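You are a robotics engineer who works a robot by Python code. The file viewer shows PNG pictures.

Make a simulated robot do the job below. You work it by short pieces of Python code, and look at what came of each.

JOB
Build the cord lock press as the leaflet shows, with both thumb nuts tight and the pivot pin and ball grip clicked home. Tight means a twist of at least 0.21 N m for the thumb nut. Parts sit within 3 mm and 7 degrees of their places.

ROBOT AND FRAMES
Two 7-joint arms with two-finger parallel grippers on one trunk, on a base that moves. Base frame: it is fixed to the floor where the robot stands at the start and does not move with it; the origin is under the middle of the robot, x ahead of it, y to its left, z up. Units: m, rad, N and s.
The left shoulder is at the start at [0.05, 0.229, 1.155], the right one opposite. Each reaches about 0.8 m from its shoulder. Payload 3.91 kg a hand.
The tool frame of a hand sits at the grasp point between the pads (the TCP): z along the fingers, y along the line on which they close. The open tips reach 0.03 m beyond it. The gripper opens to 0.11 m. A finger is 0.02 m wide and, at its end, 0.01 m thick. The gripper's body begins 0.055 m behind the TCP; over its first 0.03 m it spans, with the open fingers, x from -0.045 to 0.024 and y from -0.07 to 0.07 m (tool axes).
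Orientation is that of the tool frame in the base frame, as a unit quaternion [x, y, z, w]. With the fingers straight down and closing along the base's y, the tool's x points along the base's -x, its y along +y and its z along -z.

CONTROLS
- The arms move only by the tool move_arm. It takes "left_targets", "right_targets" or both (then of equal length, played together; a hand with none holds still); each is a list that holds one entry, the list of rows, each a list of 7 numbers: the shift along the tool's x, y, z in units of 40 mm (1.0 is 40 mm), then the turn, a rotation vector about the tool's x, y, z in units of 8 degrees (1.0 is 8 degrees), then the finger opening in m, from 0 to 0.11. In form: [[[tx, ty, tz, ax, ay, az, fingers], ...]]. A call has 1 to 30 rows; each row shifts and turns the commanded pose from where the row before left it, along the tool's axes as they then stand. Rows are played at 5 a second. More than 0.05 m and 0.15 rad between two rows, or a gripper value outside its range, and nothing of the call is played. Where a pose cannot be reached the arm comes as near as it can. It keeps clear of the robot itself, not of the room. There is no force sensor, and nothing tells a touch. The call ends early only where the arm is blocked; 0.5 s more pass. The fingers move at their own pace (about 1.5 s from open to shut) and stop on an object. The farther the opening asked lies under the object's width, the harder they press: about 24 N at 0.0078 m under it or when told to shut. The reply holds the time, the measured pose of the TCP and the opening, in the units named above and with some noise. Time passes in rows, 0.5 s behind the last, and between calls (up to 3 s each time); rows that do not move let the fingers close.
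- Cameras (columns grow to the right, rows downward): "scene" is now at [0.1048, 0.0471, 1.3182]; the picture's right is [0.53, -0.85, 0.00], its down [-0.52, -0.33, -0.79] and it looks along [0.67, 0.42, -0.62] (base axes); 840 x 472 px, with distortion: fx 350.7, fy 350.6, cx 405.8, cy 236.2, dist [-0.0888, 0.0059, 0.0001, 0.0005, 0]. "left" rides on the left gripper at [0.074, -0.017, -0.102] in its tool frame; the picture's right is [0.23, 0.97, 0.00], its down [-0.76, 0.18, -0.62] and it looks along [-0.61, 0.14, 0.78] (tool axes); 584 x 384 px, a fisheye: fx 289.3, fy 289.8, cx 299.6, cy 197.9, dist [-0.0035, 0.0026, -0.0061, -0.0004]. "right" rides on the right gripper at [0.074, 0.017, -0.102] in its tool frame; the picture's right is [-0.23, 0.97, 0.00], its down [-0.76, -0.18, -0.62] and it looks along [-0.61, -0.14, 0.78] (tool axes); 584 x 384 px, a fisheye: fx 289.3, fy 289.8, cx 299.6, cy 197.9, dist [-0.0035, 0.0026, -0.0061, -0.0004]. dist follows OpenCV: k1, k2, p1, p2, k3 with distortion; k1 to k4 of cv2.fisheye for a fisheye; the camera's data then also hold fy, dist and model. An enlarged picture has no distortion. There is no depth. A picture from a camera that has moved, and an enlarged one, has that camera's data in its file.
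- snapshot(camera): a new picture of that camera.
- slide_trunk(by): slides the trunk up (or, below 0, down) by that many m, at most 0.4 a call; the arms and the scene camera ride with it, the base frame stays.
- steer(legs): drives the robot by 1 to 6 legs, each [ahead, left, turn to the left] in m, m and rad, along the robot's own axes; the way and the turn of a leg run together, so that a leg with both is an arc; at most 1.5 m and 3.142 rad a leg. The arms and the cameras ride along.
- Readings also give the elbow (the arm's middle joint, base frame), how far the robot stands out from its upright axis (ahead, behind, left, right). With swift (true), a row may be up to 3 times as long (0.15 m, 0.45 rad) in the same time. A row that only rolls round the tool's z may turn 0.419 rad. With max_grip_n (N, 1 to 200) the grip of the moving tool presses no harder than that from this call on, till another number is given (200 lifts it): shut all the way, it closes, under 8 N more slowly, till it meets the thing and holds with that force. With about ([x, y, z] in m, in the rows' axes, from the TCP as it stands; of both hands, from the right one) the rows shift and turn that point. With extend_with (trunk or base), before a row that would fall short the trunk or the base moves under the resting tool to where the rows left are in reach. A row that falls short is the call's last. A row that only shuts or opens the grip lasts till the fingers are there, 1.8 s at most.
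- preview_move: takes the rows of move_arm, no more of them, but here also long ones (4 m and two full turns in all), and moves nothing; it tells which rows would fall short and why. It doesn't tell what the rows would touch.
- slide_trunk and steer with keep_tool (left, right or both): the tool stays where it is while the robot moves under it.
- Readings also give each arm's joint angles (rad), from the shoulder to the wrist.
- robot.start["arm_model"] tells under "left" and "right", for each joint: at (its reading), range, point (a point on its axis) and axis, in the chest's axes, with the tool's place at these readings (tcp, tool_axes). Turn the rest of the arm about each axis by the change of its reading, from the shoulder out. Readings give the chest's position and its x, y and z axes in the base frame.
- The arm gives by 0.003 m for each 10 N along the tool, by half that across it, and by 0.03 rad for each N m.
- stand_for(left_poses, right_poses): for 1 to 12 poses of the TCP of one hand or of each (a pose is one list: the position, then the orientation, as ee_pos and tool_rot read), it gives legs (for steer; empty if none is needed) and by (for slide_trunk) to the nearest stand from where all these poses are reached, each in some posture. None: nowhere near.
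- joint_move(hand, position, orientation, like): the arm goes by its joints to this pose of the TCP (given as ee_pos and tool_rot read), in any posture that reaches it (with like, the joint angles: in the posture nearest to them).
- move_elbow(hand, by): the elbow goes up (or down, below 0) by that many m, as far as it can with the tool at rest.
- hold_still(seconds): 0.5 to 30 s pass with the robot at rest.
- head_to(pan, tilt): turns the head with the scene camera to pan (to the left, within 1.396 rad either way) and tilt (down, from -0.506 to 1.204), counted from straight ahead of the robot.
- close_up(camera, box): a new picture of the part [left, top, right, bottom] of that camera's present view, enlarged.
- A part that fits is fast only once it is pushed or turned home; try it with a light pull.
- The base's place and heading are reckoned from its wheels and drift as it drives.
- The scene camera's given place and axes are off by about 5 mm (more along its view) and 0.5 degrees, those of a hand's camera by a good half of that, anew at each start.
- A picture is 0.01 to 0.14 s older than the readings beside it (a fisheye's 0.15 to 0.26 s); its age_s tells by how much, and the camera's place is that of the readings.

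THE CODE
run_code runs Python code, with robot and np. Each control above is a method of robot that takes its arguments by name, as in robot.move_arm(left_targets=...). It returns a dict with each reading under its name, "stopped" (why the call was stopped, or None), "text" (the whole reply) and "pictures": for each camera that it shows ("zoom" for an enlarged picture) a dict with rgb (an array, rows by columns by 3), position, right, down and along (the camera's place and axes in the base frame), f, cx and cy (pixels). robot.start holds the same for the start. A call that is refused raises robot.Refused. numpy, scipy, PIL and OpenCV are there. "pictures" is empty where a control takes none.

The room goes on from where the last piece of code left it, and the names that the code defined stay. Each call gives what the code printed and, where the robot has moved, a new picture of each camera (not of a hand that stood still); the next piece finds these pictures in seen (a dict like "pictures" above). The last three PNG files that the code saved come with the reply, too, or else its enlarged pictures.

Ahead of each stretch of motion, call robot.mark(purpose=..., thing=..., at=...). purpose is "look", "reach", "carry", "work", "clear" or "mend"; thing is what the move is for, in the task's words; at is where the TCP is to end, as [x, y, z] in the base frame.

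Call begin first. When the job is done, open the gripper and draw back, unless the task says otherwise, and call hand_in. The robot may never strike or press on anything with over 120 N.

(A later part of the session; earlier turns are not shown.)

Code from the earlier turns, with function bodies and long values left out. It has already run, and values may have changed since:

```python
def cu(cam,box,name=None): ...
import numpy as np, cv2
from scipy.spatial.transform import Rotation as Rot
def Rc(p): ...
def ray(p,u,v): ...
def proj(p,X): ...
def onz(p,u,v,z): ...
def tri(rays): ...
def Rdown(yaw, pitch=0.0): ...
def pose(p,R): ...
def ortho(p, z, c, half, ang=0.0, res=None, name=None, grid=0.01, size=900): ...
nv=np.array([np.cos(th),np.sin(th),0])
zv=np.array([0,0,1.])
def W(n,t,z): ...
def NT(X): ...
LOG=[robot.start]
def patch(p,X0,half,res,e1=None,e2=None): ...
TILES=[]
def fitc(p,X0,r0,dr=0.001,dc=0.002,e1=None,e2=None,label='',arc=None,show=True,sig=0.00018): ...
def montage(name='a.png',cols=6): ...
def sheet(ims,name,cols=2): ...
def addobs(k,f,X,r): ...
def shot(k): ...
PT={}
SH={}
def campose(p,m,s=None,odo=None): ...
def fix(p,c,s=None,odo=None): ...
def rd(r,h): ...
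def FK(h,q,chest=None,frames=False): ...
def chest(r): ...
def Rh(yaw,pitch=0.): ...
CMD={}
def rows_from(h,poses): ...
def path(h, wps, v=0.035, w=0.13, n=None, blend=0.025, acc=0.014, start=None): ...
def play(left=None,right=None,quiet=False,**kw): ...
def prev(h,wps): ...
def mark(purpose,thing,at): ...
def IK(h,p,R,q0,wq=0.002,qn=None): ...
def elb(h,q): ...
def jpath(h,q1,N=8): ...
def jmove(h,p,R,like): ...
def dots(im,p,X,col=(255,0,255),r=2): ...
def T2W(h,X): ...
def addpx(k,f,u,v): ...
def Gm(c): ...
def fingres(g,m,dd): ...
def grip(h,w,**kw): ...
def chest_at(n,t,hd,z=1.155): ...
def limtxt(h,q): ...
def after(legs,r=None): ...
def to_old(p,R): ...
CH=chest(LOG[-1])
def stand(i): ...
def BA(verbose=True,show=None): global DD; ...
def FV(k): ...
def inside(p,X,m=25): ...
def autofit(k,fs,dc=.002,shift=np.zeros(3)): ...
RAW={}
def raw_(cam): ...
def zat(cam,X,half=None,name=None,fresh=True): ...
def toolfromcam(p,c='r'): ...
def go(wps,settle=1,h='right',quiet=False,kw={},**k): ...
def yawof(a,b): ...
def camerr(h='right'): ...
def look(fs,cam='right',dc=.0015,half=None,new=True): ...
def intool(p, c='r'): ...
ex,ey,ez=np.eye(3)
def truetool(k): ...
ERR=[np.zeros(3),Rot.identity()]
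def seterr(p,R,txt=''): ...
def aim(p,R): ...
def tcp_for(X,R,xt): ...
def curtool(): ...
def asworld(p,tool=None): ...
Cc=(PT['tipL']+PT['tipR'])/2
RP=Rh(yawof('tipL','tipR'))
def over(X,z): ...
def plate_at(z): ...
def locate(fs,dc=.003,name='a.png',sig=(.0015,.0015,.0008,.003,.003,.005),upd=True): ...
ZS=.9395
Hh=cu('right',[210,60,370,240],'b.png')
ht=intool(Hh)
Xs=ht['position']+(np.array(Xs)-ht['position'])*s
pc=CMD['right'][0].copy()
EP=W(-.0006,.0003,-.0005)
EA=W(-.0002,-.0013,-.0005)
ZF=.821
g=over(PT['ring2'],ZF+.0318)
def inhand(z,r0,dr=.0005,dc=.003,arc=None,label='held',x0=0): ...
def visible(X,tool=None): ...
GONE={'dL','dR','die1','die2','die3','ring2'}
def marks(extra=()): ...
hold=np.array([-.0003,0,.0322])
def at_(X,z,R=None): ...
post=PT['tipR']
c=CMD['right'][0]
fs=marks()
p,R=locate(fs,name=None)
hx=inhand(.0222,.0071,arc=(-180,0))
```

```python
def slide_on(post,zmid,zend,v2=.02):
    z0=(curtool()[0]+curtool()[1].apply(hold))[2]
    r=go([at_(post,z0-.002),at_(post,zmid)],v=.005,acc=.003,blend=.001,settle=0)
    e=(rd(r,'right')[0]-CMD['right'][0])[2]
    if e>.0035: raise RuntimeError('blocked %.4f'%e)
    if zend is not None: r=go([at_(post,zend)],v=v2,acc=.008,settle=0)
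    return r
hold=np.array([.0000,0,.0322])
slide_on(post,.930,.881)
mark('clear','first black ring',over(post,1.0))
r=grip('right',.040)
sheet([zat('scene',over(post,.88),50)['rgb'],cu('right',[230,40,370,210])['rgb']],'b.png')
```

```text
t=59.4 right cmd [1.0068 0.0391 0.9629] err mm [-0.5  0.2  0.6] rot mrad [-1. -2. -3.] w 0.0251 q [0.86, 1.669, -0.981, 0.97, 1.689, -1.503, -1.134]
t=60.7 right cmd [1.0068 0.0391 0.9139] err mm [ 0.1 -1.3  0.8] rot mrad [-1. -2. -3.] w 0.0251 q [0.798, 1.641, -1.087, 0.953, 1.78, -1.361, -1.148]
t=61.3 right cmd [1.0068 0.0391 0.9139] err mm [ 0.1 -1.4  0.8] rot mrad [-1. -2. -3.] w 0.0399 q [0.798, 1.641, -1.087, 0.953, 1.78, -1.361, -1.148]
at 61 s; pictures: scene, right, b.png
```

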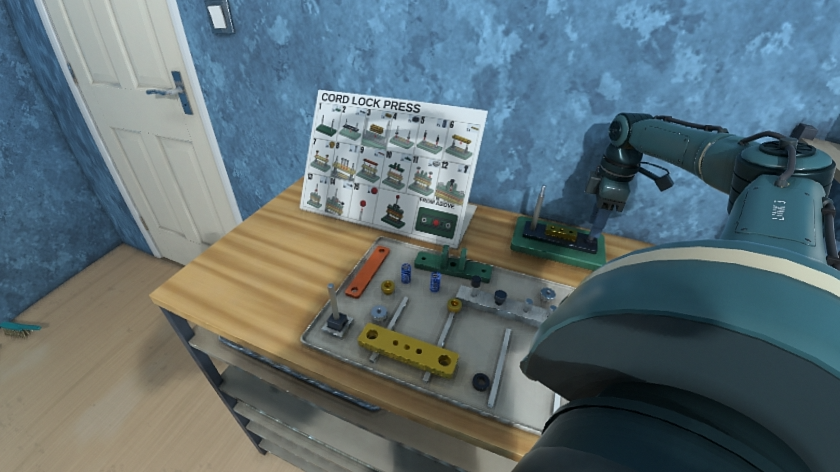

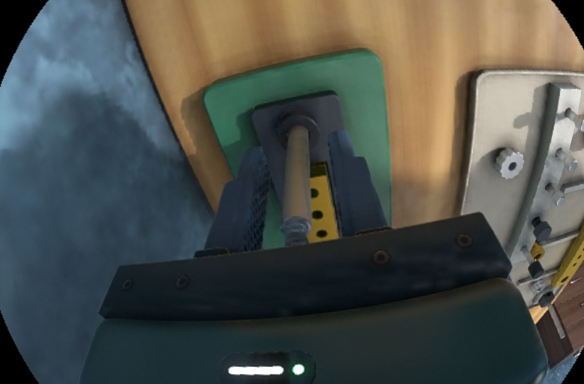

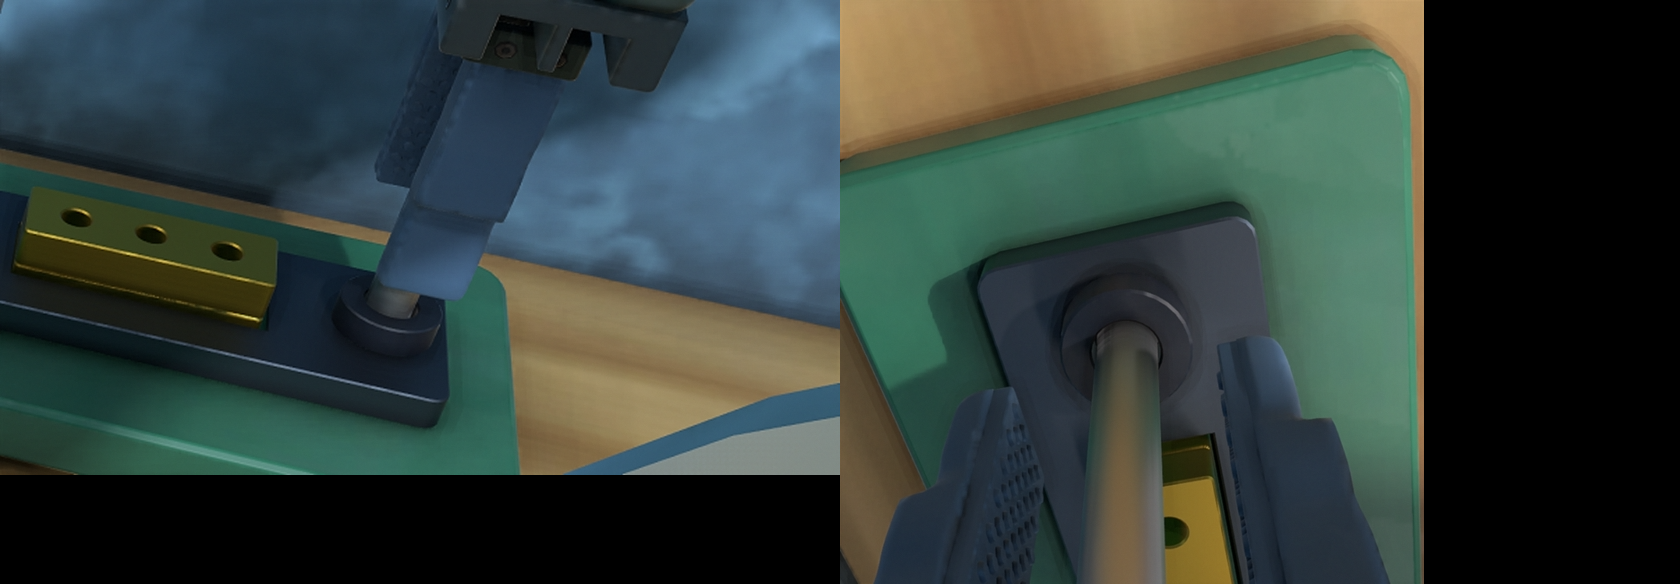

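```python
g=over(PT['ring1'],ZF+.0318); pc=CMD['right'][0].copy()
q=path('right',[(pc+W(0,.035,.012),),(W(.93,.10,.935),),(g+W(.03,.01,.04),Rh(90)),(g+.015*zv,),(g,)],v=.035,acc=.012,blend=.015)
print(len(q)); print(robot.preview_move(right_targets=[rows_from('right',q)])['text'])
print(NT(CH[0]+CH[1]@[.05,-.229,0]))
```

```text
17
every row is in reach
[0.4478 0.068  1.1507]
at 61 s; pictures: scene
```

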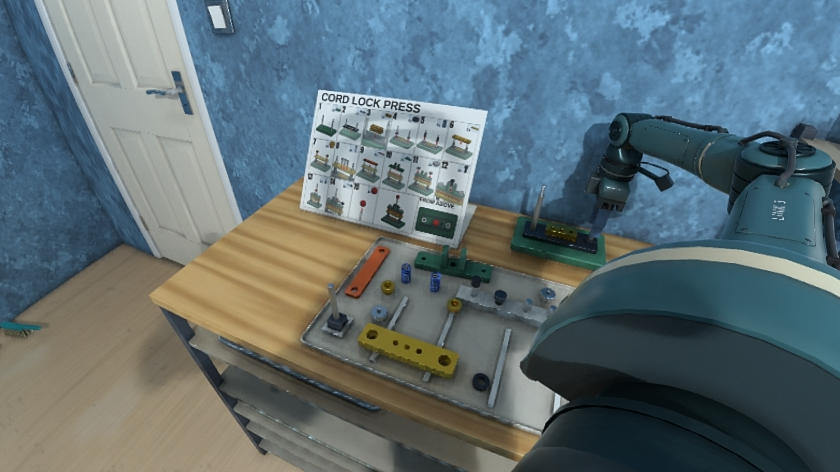

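```python
def trunk(by):
    z0=LOG[-1]['chest position'][2]; r=robot.slide_trunk(by=by); LOG.append(r); global CH; CH=chest(r)
    for h in CMD: CMD[h][0]=CMD[h][0]+by*zv
    print(r['stopped'],'chest',NT(CH[0]),'dz',CH[0][2]-z0,'err',(NT(rd(r,'right')[0]-CMD['right'][0])*1e3).round(1),r['trunk travel left (down, up)'])
trunk(.04)
pc=CMD['right'][0].copy()
mark('reach','second black ring',g)
ERR[:]=[EP,Rot.identity()]
r=go([(pc+W(0,.035,.005),),(W(.93,.10,.955),),(g+W(.03,.008,.045),Rh(90)),(g+.018*zv-EP,),(g-EP,)],v=.04,acc=.012,blend=.015,settle=0); camerr()
```

```text
None chest [0.2199 0.1233 1.1909] dz 0.039200000000000124 err [ 0.1 -0.8  0.5] [-0.412, 0.091]
t=65.8 right cmd [0.6106 0.1874 0.8533] err mm [1.2 1.3 0.6] rot mrad [ 3. -0. -2.] w 0.0399 q [0.571, 1.562, -1.255, 2.429, 1.011, -1.148, 0.538]
   cam-based err [ 1.2  0.8 -1. ] [ 2.9 -0.2 -2. ] age 0.231
at 66 s; pictures: scene, right, left
```

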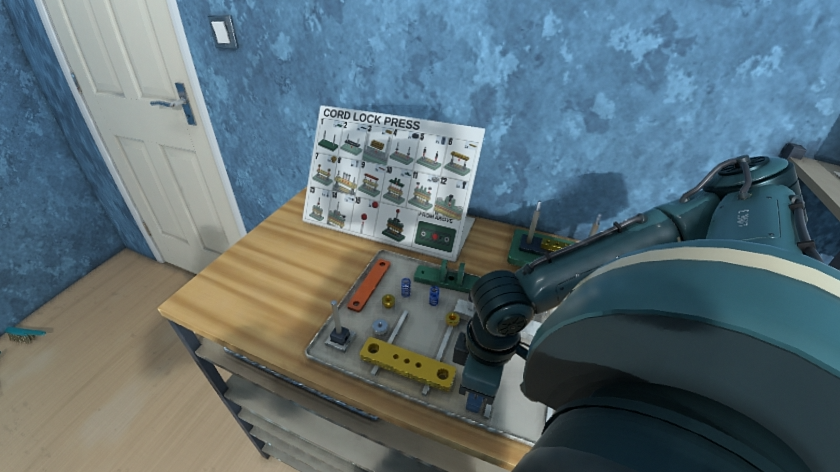

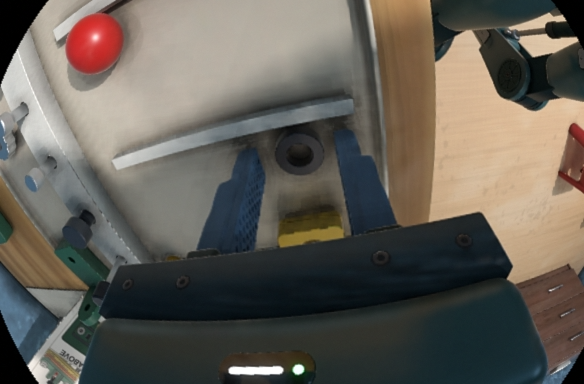

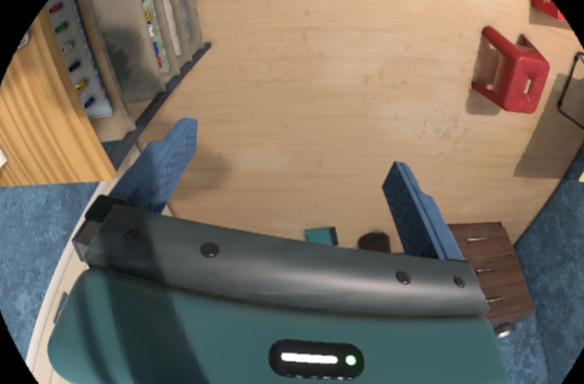

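```python
Bv=asworld(cu('right',[45,0,145,100]))
r=grip('right',0.); raw_('right'); GONE.add('ring1')
hx=inhand(.0222,.0071); TILES.clear()
hold=np.array([hx[0],0,.0322]); post=PT['tipL']
ERR[:]=[W(-.0003,-.0015,-.0006),Rot.identity()]
mark('carry','second black ring, onto the left post',over(post,.913))
c=CMD['right'][0]
r=go([(c+.02*zv,),(c+W(.06,0,.06),),(at_(post,.985)[0]-.035*nv,RP),at_(post,.985),at_(post,ZS+.004)],v=.04,acc=.009,blend=.02,settle=2); camerr()
fs=marks(); print(fs)
p,R=locate(fs,name='a.png')
hx=inhand(.0222,.0071,arc=(-180,0)); TILES.clear()
print('ring - post',NT(p+R.apply(hx+[0,0,.01])-over(post,ZS))*1e3)
sheet([zat('scene',over(post,.95),35)['rgb'],cu('right',[250,110,350,210])['rgb']],'b.png')
```

```text
t=66.5 right cmd [0.6106 0.1874 0.8533] err mm [1.1 1.2 0.6] rot mrad [ 3. -0. -2.] w 0.025 q [0.571, 1.562, -1.255, 2.429, 1.011, -1.148, 0.538]
held at [ 1.5  -0.09 22.2 ] d 14.16  if y=0: [ 1.86  0.   21.59]
t=70.4 right cmd [1.0073 0.1645 0.9763] err mm [ 0.1 -0.6 -0.4] rot mrad [ 2.  1. -6.] w 0.025 q [0.944, 1.337, -0.77, 0.892, 1.351, -1.627, -0.951]
   cam-based err [-0.6 -1.7 -1.4] [ 4.2  0.8 -5. ] age 0.257
['brR', 'nut2', 'pu1', 'pu2', 'tipL']
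moved [-0.09  0.24  0.15] [ 3.9  1.3 -5.2] res [0.08 0.09 0.29 0.07 0.03]
 true-cmd [-0.39 -1.26 -0.45] [ 3.9  1.3 -5.2]
held at [ 1.84 -0.04 22.2 ] d 13.39  if y=0: [ 2.    0.   21.93]
ring - post [-0.0986  0.0211  4.1429]
at 70 s; pictures: scene, right, a.png, b.png
```

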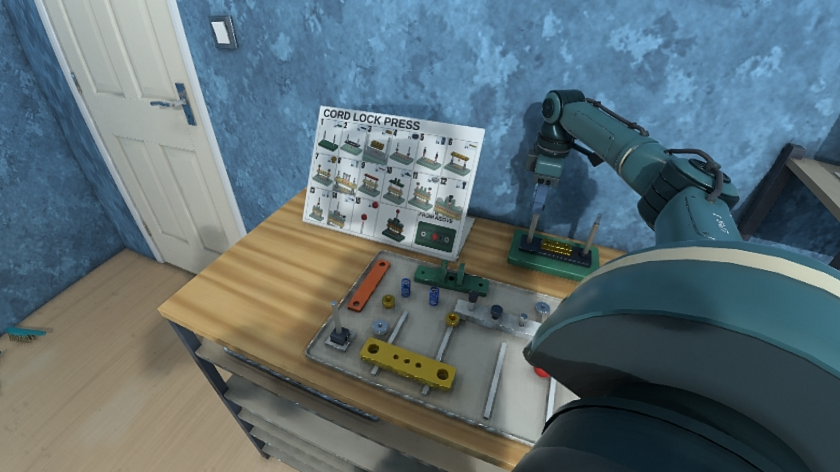

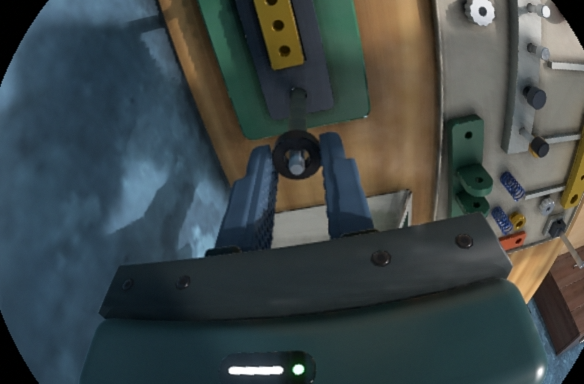

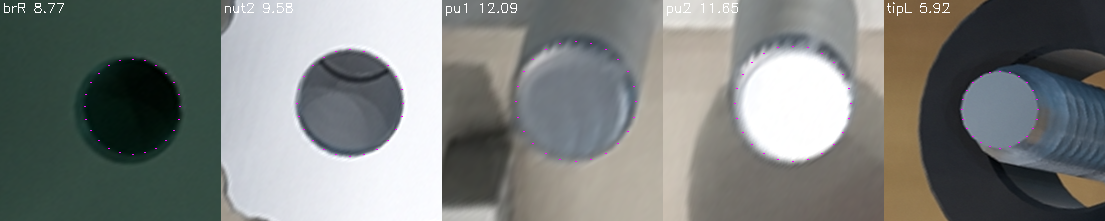

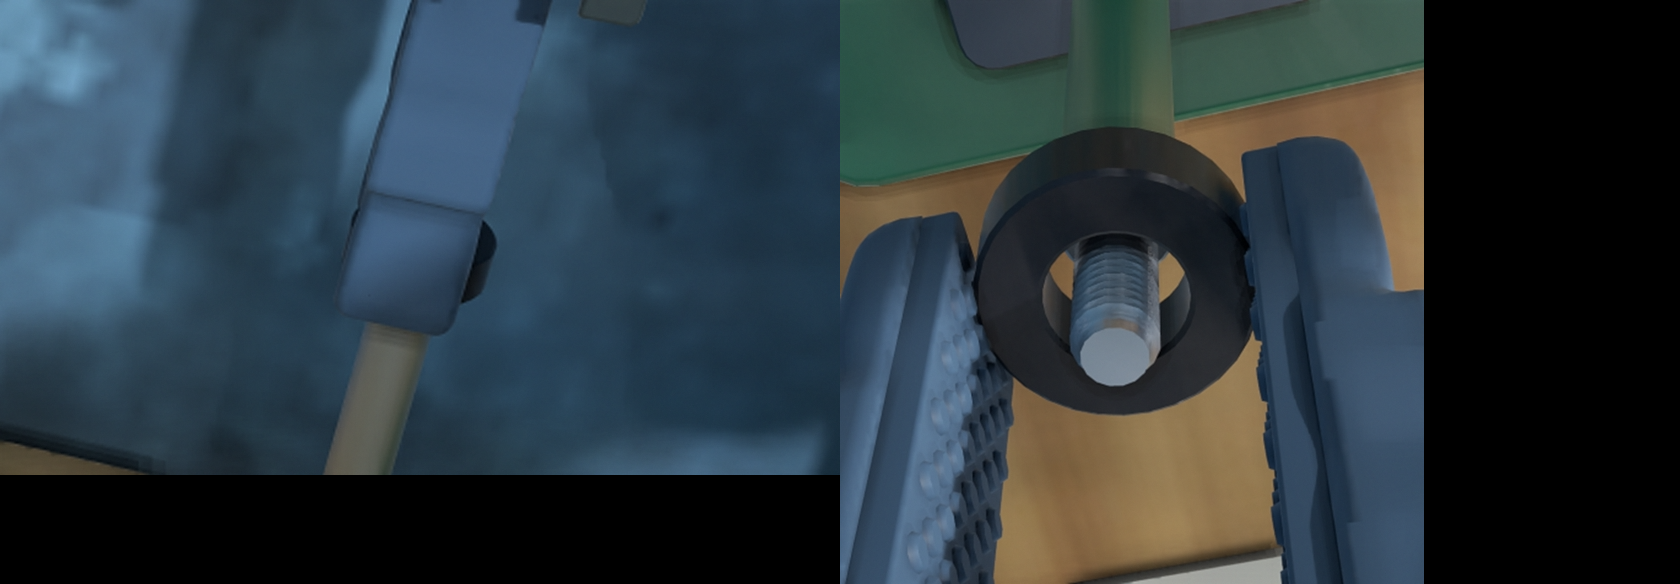

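```python
hold=np.array([.0018,0,.0322]); ERR[1]=Rot.from_rotvec(ERR[1].as_rotvec()*.4)
slide_on(post,.930,.881)
mark('clear','second black ring',over(post,.95))
r=grip('right',.036)
Sp=fix(zat('scene',W(.767,.34,.84),50),'s',SH[('s',9)])
views=[FV('l1a'),FV('l4d'),FV('r5e'),Sp,FV('s1e')]
ims=[]
for z in (.862,):
    for p in views: 
        im,N,_,_=patch(p,W(.767,.34,z),.05,.0002); 
        for k in range(-5,6): cv2.line(im,(N+k*50,0),(N+k*50,8),(255,255,0),1); cv2.line(im,(0,N+k*50),(8,N+k*50),(255,255,0),1)
        ims.append(im[100:400])
ims.append(cv2.resize(zat('scene',over(Cc,.87),60)['rgb'],(501,283)))
sheet(ims,'a.png',3)
```

```text
t=71.5 right cmd [1.0074 0.1646 0.9627] err mm [ 0.3 -1.   1.9] rot mrad [ 2.  3. -9.] w 0.025 q [0.922, 1.325, -0.773, 0.873, 1.358, -1.6, -0.958]
t=72.9 right cmd [1.0074 0.1646 0.9137] err mm [ 0.1 -1.5  1.4] rot mrad [ 5.  6. -1.] w 0.025 q [0.826, 1.283, -0.78, 0.82, 1.388, -1.491, -0.986]
t=74.0 right cmd [1.0074 0.1646 0.9137] err mm [ 0.7 -1.   1.3] rot mrad [ 6.  4. -1.] w 0.0362 q [0.829, 1.281, -0.78, 0.819, 1.386, -1.491, -0.988]
at 74 s; pictures: scene, right, a.png
```

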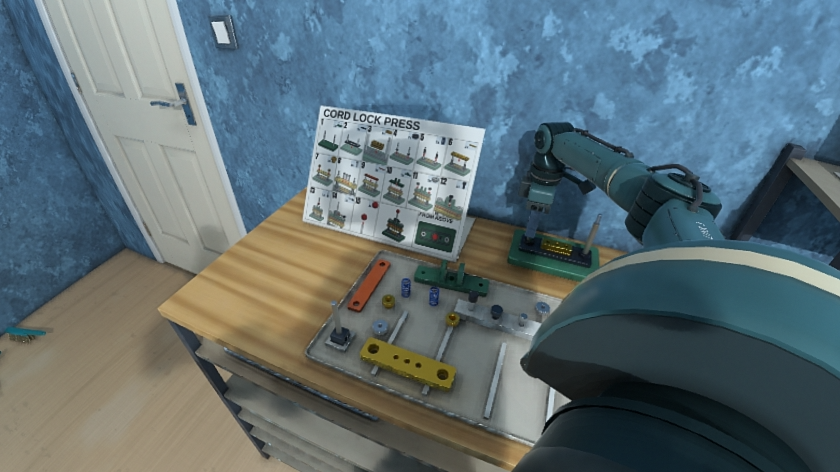

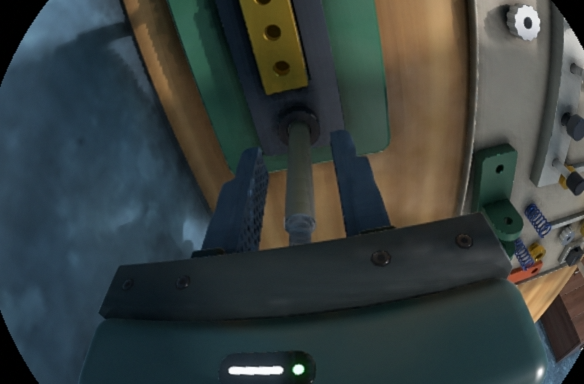

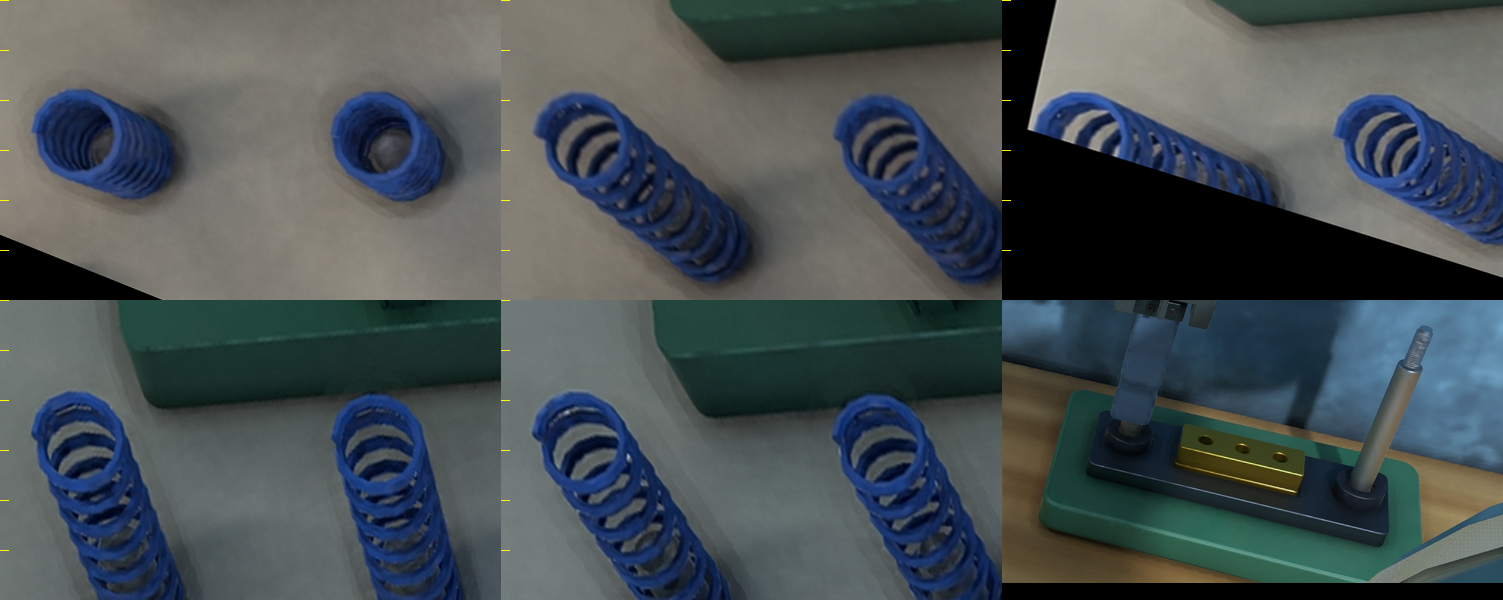

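```python
PT['sp1']=W(.7700,.3146,.862); PT['sp2']=W(.7704,.3744,.862); GONE|={'sp1','sp2'}
pc=CMD['right'][0].copy(); g=over(PT['sp1'],.876)
mark('reach','first spring',g)
EP=W(0,.0006,-.0004); ERR[:]=[EP,Rot.identity()]
r=go([(pc+W(0,.035,.012),),(W(.92,.21,.935),),(g+.05*zv-EP,Rh(90),.034),(g-EP,)],v=.04,acc=.012,blend=.015,settle=0)
r=grip('right',0.); camerr()
P=cu('right',[245,105,345,205]); t=intool(P)
def ringview(t,z,rs,x=0.,half=.016):
    im,N,_,_=patch(t,[x,0,z],half,half/290,ey,-ex)
    for r_ in rs: cv2.circle(im,(N,N),int(r_/(half/290)),(255,0,255),1)
    return im
sheet([P['rgb'],ringview(t,.014,(.007,.009))],'a.png')
```

```text
t=76.7 right cmd [0.77   0.314  0.8764] err mm [0.5 2.8 0.8] rot mrad [ 0.  3. -0.] w 0.034 q [0.717, 1.236, -0.915, 1.735, 1.297, -1.449, -0.023]
t=77.5 right cmd [0.77   0.314  0.8764] err mm [-0.3  2.3  1.7] rot mrad [ 3.  3. -0.] w 0.0177 q [0.719, 1.236, -0.915, 1.735, 1.297, -1.45, -0.023]
   cam-based err [0.1 1.6 0. ] [ 0.5  4.7 -0.3] age 0.236
at 78 s; pictures: scene, right, a.png
```

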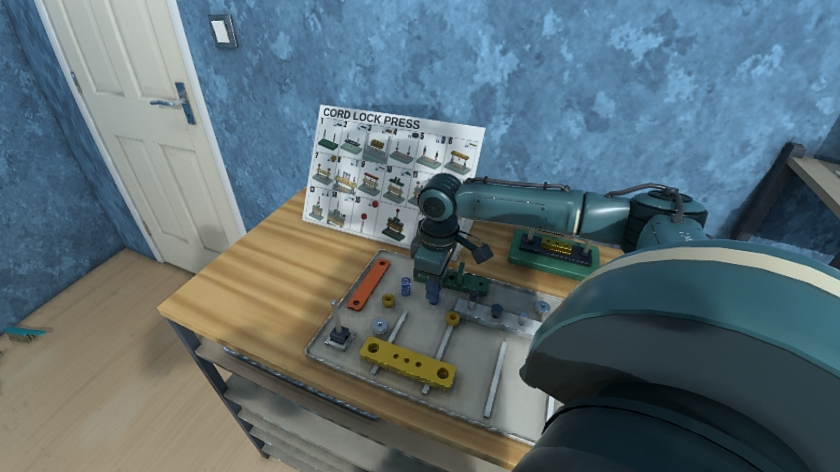

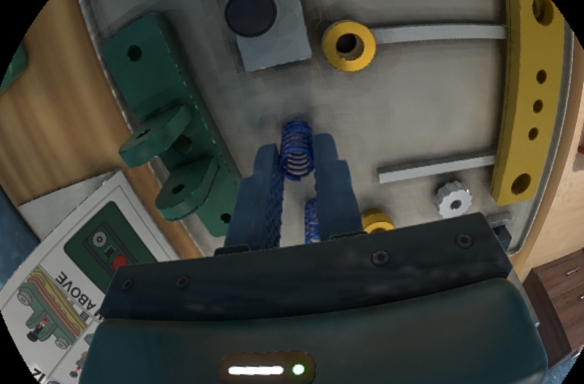

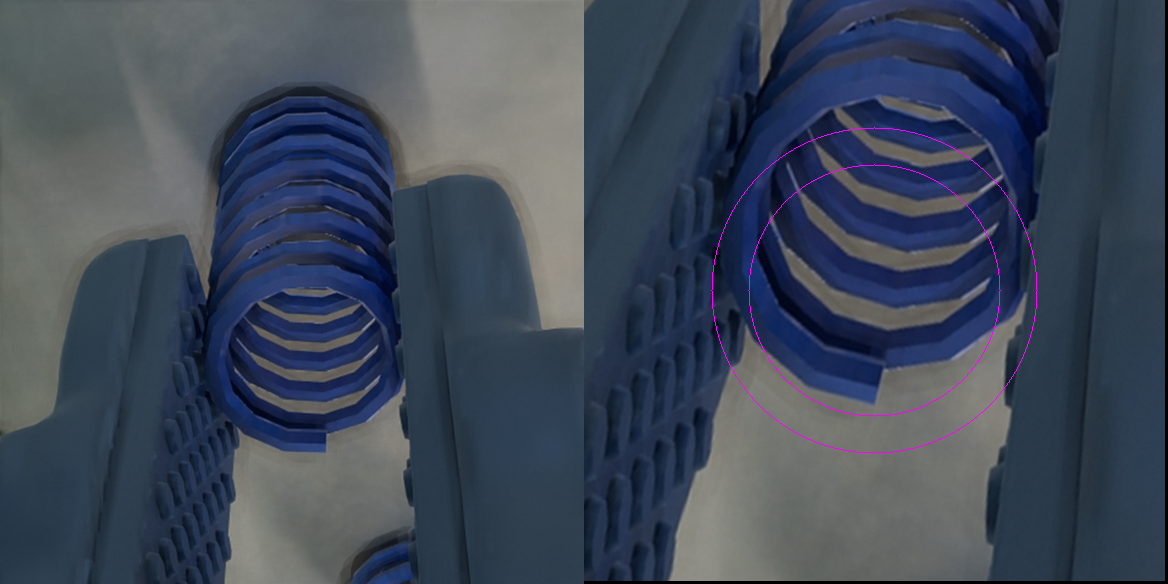

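```python
p,R=locate([f for f in marks() if f!='sp1'],name=None)
zb_=p[2]-ZF; o,d=ray(t,313,83); X=o+d*(zb_-o[2])/d[2]; print('bottom near edge',X,zb_)
hold=np.array([.0017,0,zb_]); post=PT['tipR']
ERR[:]=[W(-.0003,-.0015,-.0006),Rot.identity()]
mark('carry','first spring, onto the right post',over(post,.915))
c=CMD['right'][0]
r=go([(c+.09*zv,),(at_(post,.985)[0]+W(-.035,.02,0),RP),at_(post,.985),at_(post,ZS+.004)],v=.04,acc=.009,blend=.02,settle=2); camerr()
fs=[f for f in marks() if f!='tipR']; print(fs)
p,R=locate(fs,name=None)
print('spring - post',NT(p+R.apply(hold)-over(post,ZS))*1e3)
sheet([zat('scene',over(post,.95),35)['rgb'],cu('right',[250,80,350,190])['rgb']],'b.png')
```

```text
moved [0.9  1.97 1.27] [-0.3  4.1 -1.3] res [0.08 0.24 0.21 0.41 0.24]
 true-cmd [0.9  2.57 0.87] [-0.3  4.1 -1.3]
bottom near edge [0.0104 0.0024 0.0563] 0.05626598049677878
t=81.4 right cmd [1.0069 0.0407 1.0004] err mm [0.1 0.6 0.4] rot mrad [3. 3. 3.] w 0.0175 q [0.726, 1.66, -0.862, 0.949, 1.705, -1.503, -1.141]
   cam-based err [ 1.1 -0.2 -2.2] [1.8 2.9 1. ] age 0.244
['nut2', 'pu1', 'pu2', 'pu3', 'yR']
moved [ 0.87  0.69 -1.  ] [1.5 2.4 1.5] res [0.14 0.31 0.02 0.17 0.1 ]
 true-cmd [ 0.57 -0.81 -1.6 ] [1.5 2.4 1.5]
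spring - post [0.7348 0.7757 2.9929]
at 81 s; pictures: scene, right, b.png
```

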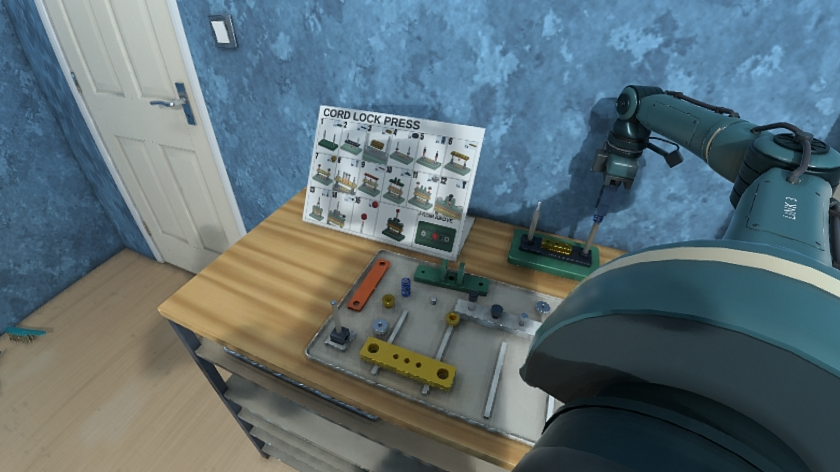

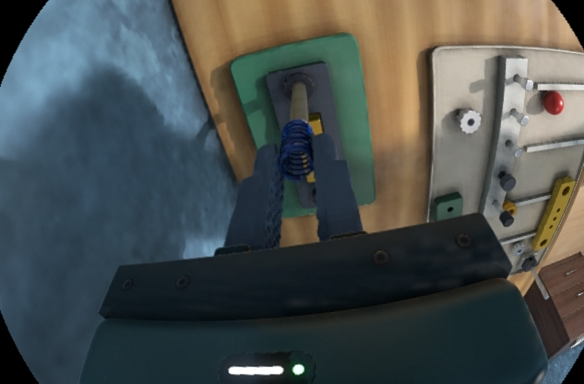

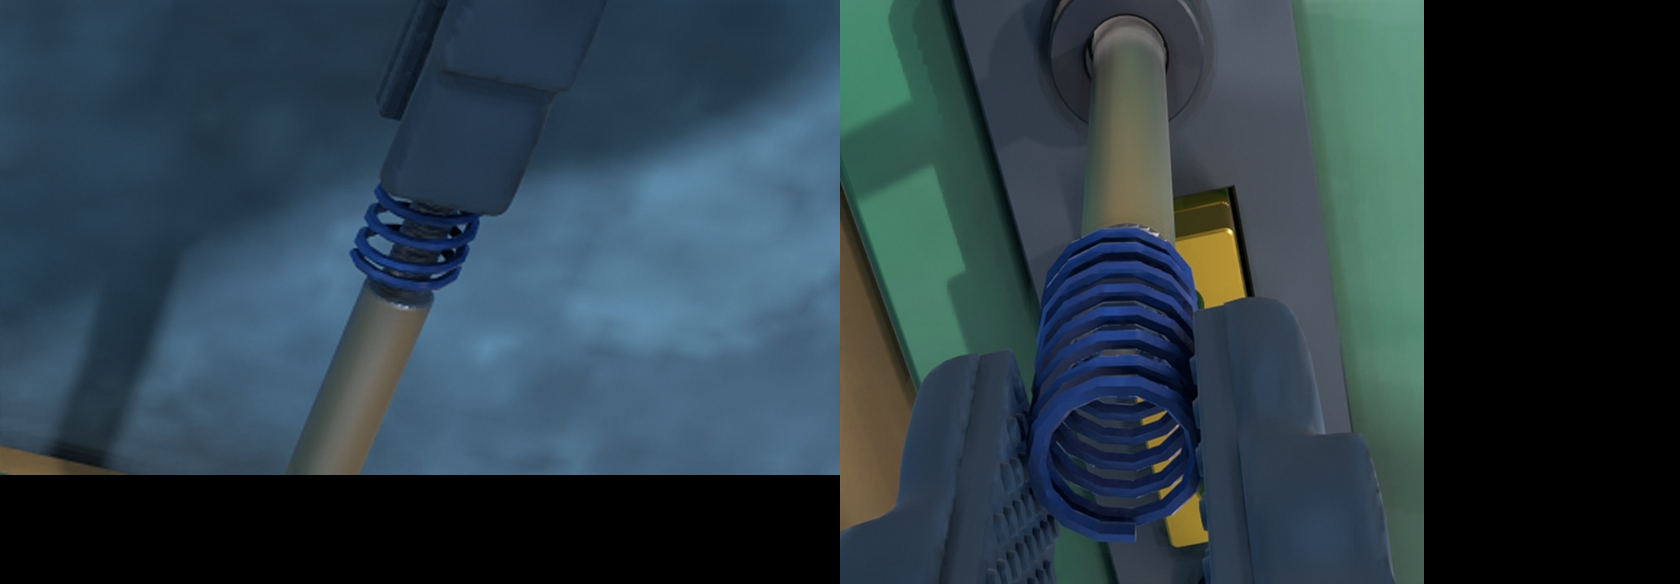

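```python
ERR[1]=Rot.from_rotvec(ERR[1].as_rotvec()*.4); ERR[0][2]=-.001
slide_on(post,.930,.8595)
mark('clear','first spring',over(post,.95))
r=grip('right',.034)
a=zat('scene',over(Cc,.88),60)
pc=CMD['right'][0].copy(); g=over(PT['sp2'],.876)
mark('reach','second spring',g)
EP=W(.0003,.0018,.0003); ERR[:]=[EP,Rot.identity()]
r=go([(pc+W(0,.035,.012),),(W(.92,.12,.935),),(g+.05*zv-EP,Rh(90),.034),(g-EP,)],v=.042,acc=.012,blend=.015,settle=0)
r=grip('right',0.); camerr()
p,R=locate(marks(),name=None)
P=cu('right',[245,105,345,205]); t=intool(P); xs=R.inv().apply(PT['sp2']-p); print(xs,p[2]-ZF)
sheet([P['rgb'],ringview(t,xs[2]+.001,(.007,.009),xs[0]),a['rgb']],'a.png')
```

```text
t=82.5 right cmd [1.006  0.0401 0.9873] err mm [0.4 0.5 1.1] rot mrad [1. 7. 4.] w 0.0175 q [0.709, 1.66, -0.901, 0.955, 1.738, -1.459, -1.141]
t=84.0 right cmd [1.006  0.0401 0.9168] err mm [ 0.9 -1.  -0.6] rot mrad [2. 5. 4.] w 0.0175 q [0.628, 1.59, -1.018, 0.899, 1.836, -1.281, -1.176]
t=84.6 right cmd [1.006  0.0401 0.9168] err mm [ 1.  -0.9 -0.6] rot mrad [ 2.  2. -6.] w 0.0337 q [0.628, 1.588, -1.018, 0.899, 1.834, -1.279, -1.166]
t=88.0 right cmd [0.7701 0.3726 0.8757] err mm [ 0.6 -0.6  2.4] rot mrad [ 1. -2. -2.] w 0.0337 q [0.833, 1.049, -0.948, 1.566, 1.23, -1.527, -0.038]
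t=88.8 right cmd [0.7701 0.3726 0.8757] err mm [ 0.3 -0.5  2.5] rot mrad [ 3. -0. -2.] w 0.0178 q [0.833, 1.049, -0.948, 1.566, 1.23, -1.527, -0.038]
   cam-based err [ 1.2 -2.2 -0.2] [-0.4  1.8 -0.9] age 0.257
moved [ 1.2  -2.92  0.17] [-0.8  1.5 -1.2] res [0.07 0.23 0.08 0.09 0.05]
 true-cmd [ 1.5  -1.12  0.47] [-0.8  1.5 -1.2]
[-0.0029  0.0012  0.0142] 0.05516869856409612
at 89 s; pictures: scene, right, a.png
```

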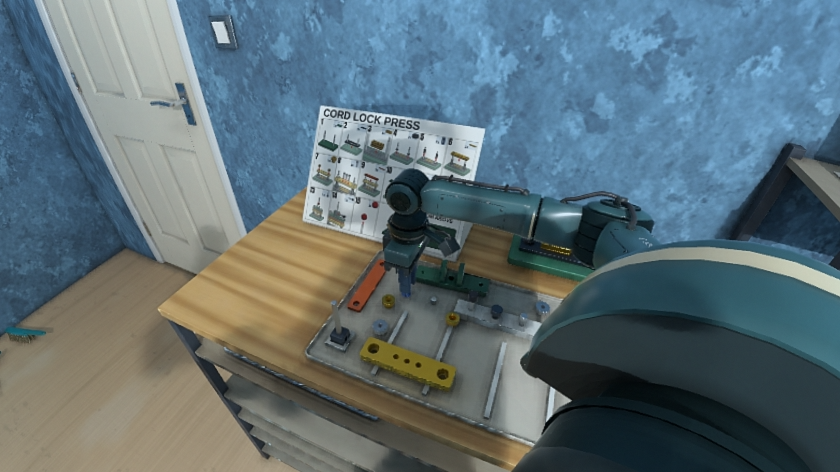

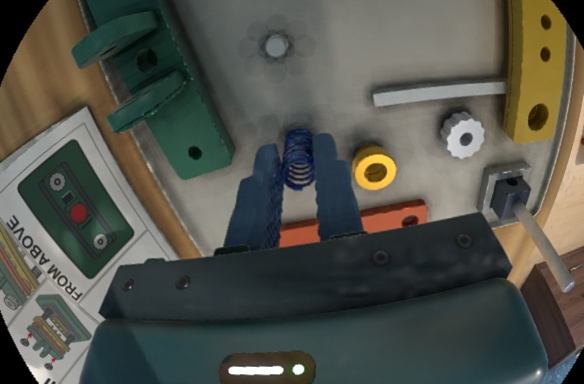

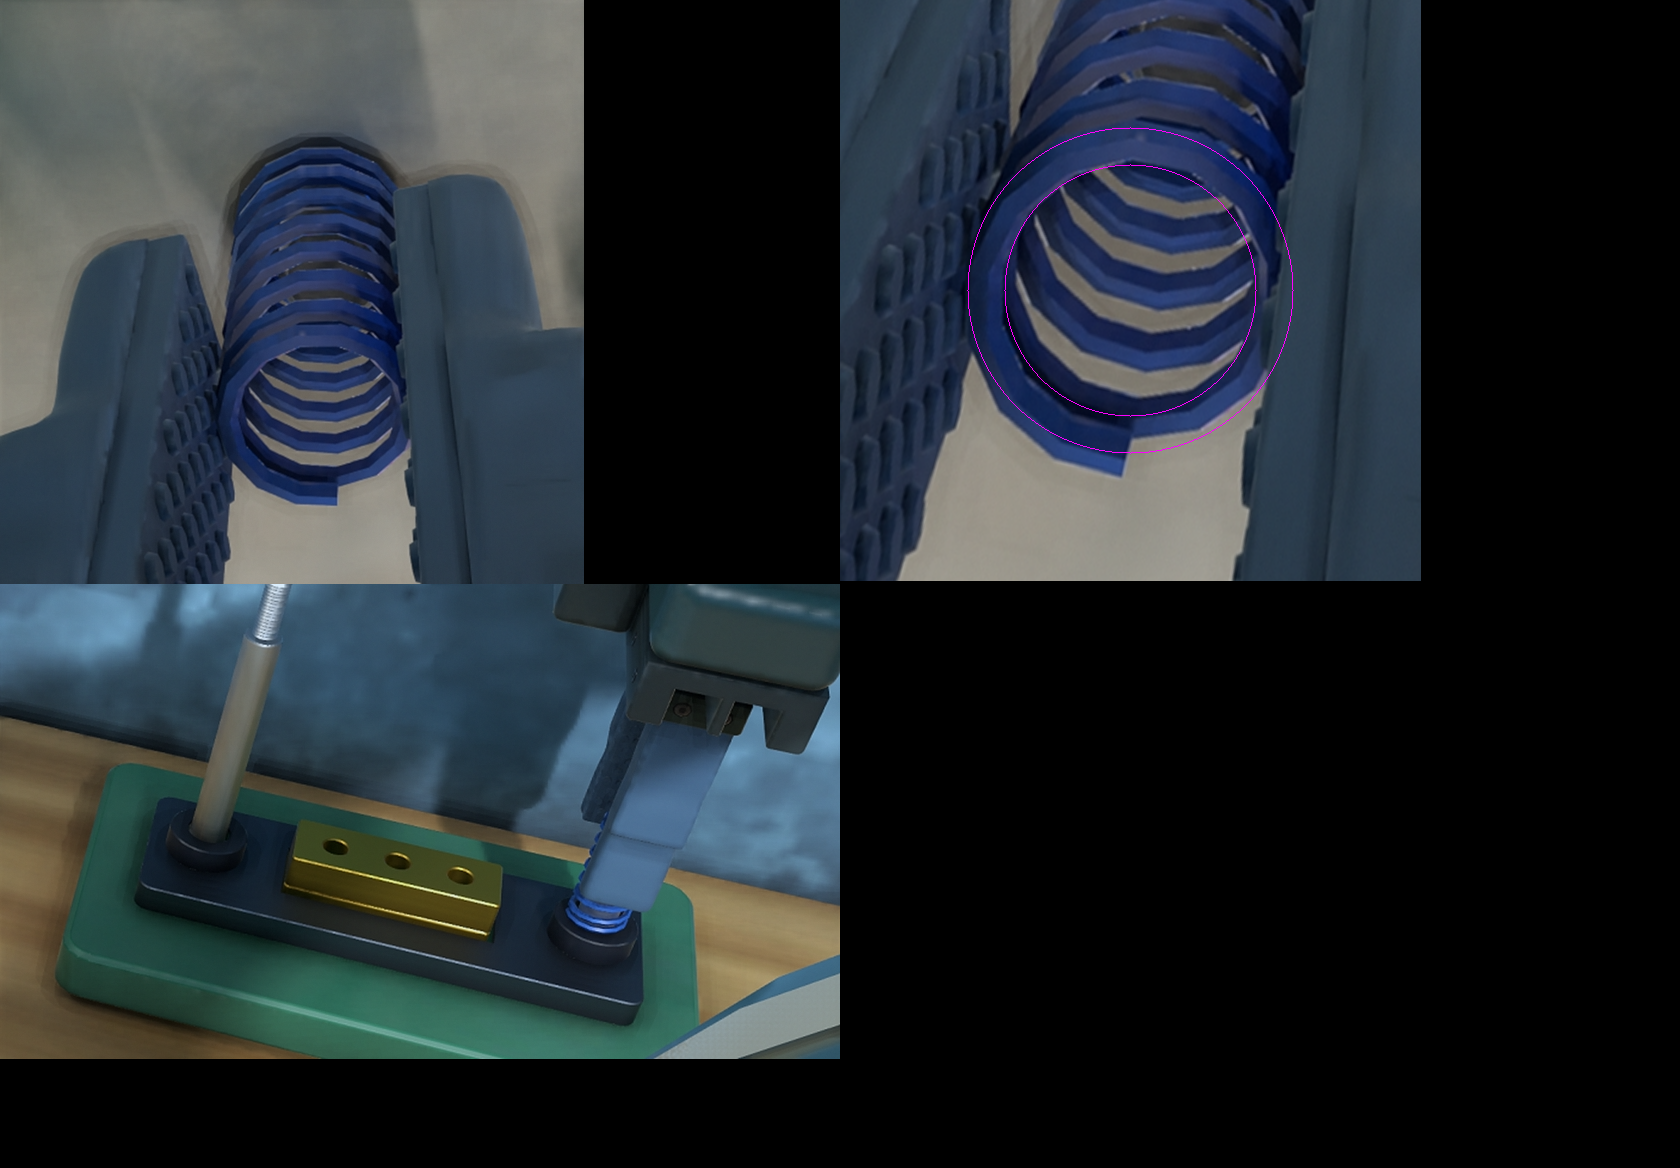

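```python
LV1=asworld(cu('right',[465,150,584,300])); BR1=asworld(cu('right',[60,10,230,180])); NU1=asworld(cu('right',[340,100,490,200]))
sheet([LV1['rgb'],BR1['rgb'],NU1['rgb']],'a.png',3)
hold=np.array([-.0028,0,.0554]); post=PT['tipL']
ERR[:]=[W(-.0002,-.0013,-.0008),Rot.identity()]
mark('carry','second spring, onto the left post',over(post,.915))
c=CMD['right'][0]
r=go([(c+.09*zv,),(W(.90,.23,1.03),RP),at_(post,.985),at_(post,ZS+.004)],v=.04,acc=.009,blend=.018,settle=2); camerr()
fs=[f for f in marks() if f!='tipL']; print(fs)
p,R=locate(fs,name=None)
print('spring - post',NT(p+R.apply(hold)-over(post,ZS))*1e3)
sheet([zat('scene',over(post,.95),35)['rgb'],cu('right',[250,80,350,190])['rgb']],'b.png')
```

```text
t=92.5 right cmd [1.0072 0.16   0.9997] err mm [ 0.4 -2.7 -0.8] rot mrad [-1.  2. -6.] w 0.0177 q [1.009, 1.347, -0.763, 0.888, 1.314, -1.695, -0.965]
   cam-based err [ 1.3 -2.6 -0.6] [-0.8  1.9 -7.2] age 0.231
['brR', 'nut2', 'pu1', 'pu2', 'yL']
moved [ 1.2  -1.42  0.29] [-0.9  1.4 -6.8] res [0.16 0.07 0.21 0.03 0.15]
 true-cmd [ 1.   -2.72 -0.51] [-0.9  1.4 -6.8]
spring - post [ 1.1371 -1.4695  4.287 ]
at 93 s; pictures: scene, right, a.png, b.png
```

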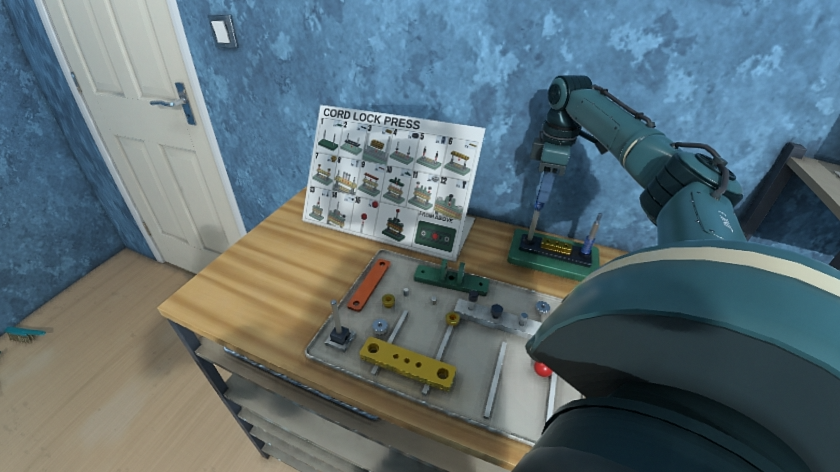

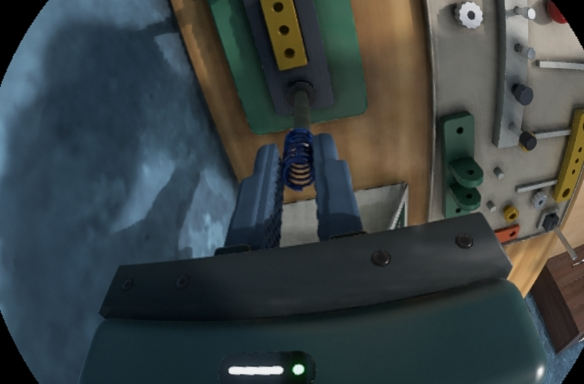

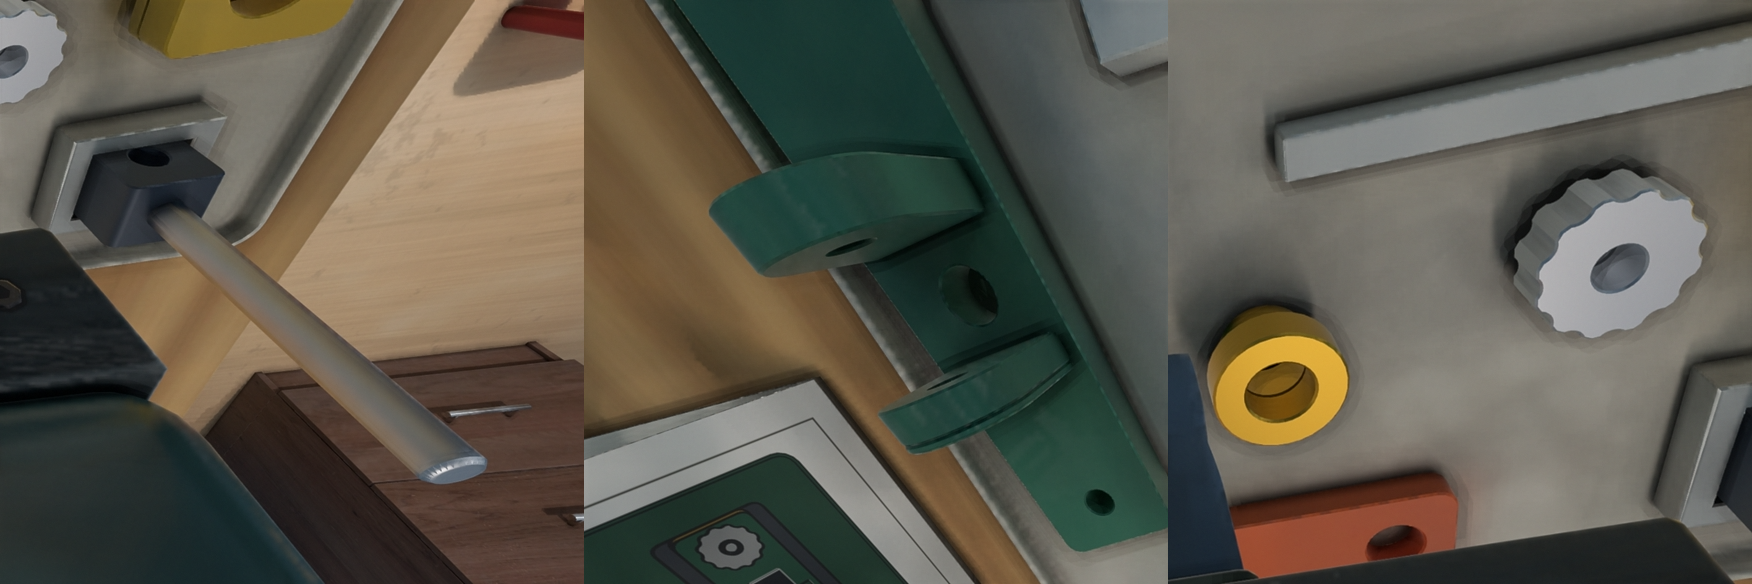

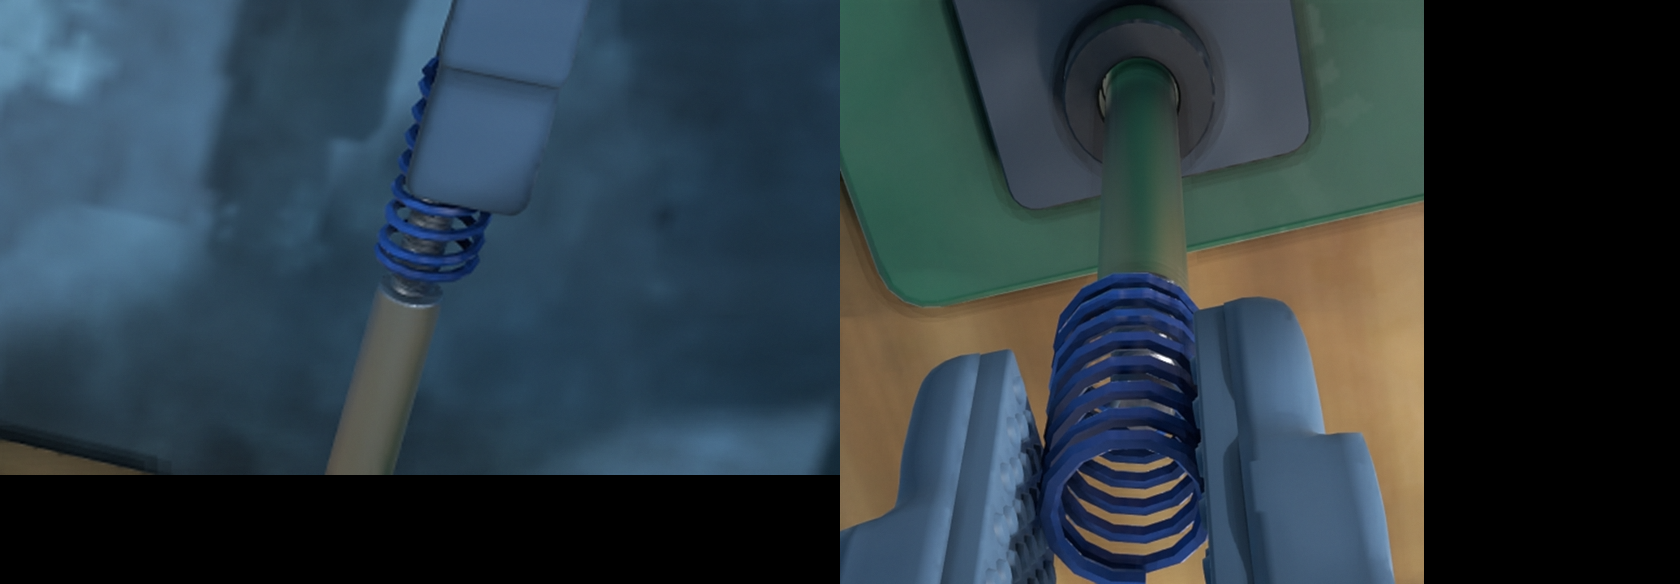

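```python
ERR[1]=Rot.from_rotvec(ERR[1].as_rotvec()*.4); hold[1]=.0003
slide_on(post,.930,.8595)
mark('clear','second spring',over(post,.95))
r=grip('right',.034)
pc=CMD['right'][0].copy(); g=over((PT['yL']+PT['yR'])/2,.8625); RY=Rh(yawof('yL','yR')); print(NT(g),PT['yL'][2])
mark('reach','yellow plate',g)
EP=W(.0006,.0003,.0002); ERR[:]=[EP,Rot.identity()]
r=go([(pc+W(0,.035,.012),),(W(.92,.21,.935),),(g+.06*zv-EP,RY,.056),(g-EP,)],v=.042,acc=.012,blend=.015,settle=0)
r=grip('right',0.); camerr(); GONE|={'yL','yR','y1','y2','y3'}
p,R=locate(marks(),name=None)
Hh=cu('right',[220,0,400,250]); ht=intool(Hh); z=p[2]-PT['yL'][2]; print(z)
Xs=np.array([fitc(ht,[x,0,z],r0,dr=.0005,dc=.003,e1=ey,e2=-ex)[0] for x,r0 in((.062,.0097),(.02,.0047),(0,.0047),(-.02,.0047))]); print(Xs); montage('a.png')
a=zat('scene',over(Cc,.88),60,'b.png')
```

```text
t=93.7 right cmd [1.0063 0.1615 0.9859] err mm [0.8 0.  8.3] rot mrad [ 1. -4. -1.] w 0.0177 q [0.986, 1.347, -0.761, 0.895, 1.326, -1.67, -0.965]
Traceback (most recent call last):
  File "code71", line 3, in <module>
    slide_on(post,.930,.8595)
    ~~~~~~~~^^^^^^^^^^^^^^^^^
  File "code62", line 6, in slide_on
    if e>.0035: raise RuntimeError('blocked %.4f'%e)
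                ^^^^^^^^^^^^^^^^^^^^^^^^^^^^^^^^^^^^
RuntimeError: blocked 0.0083
at 94 s; pictures: scene, right
```

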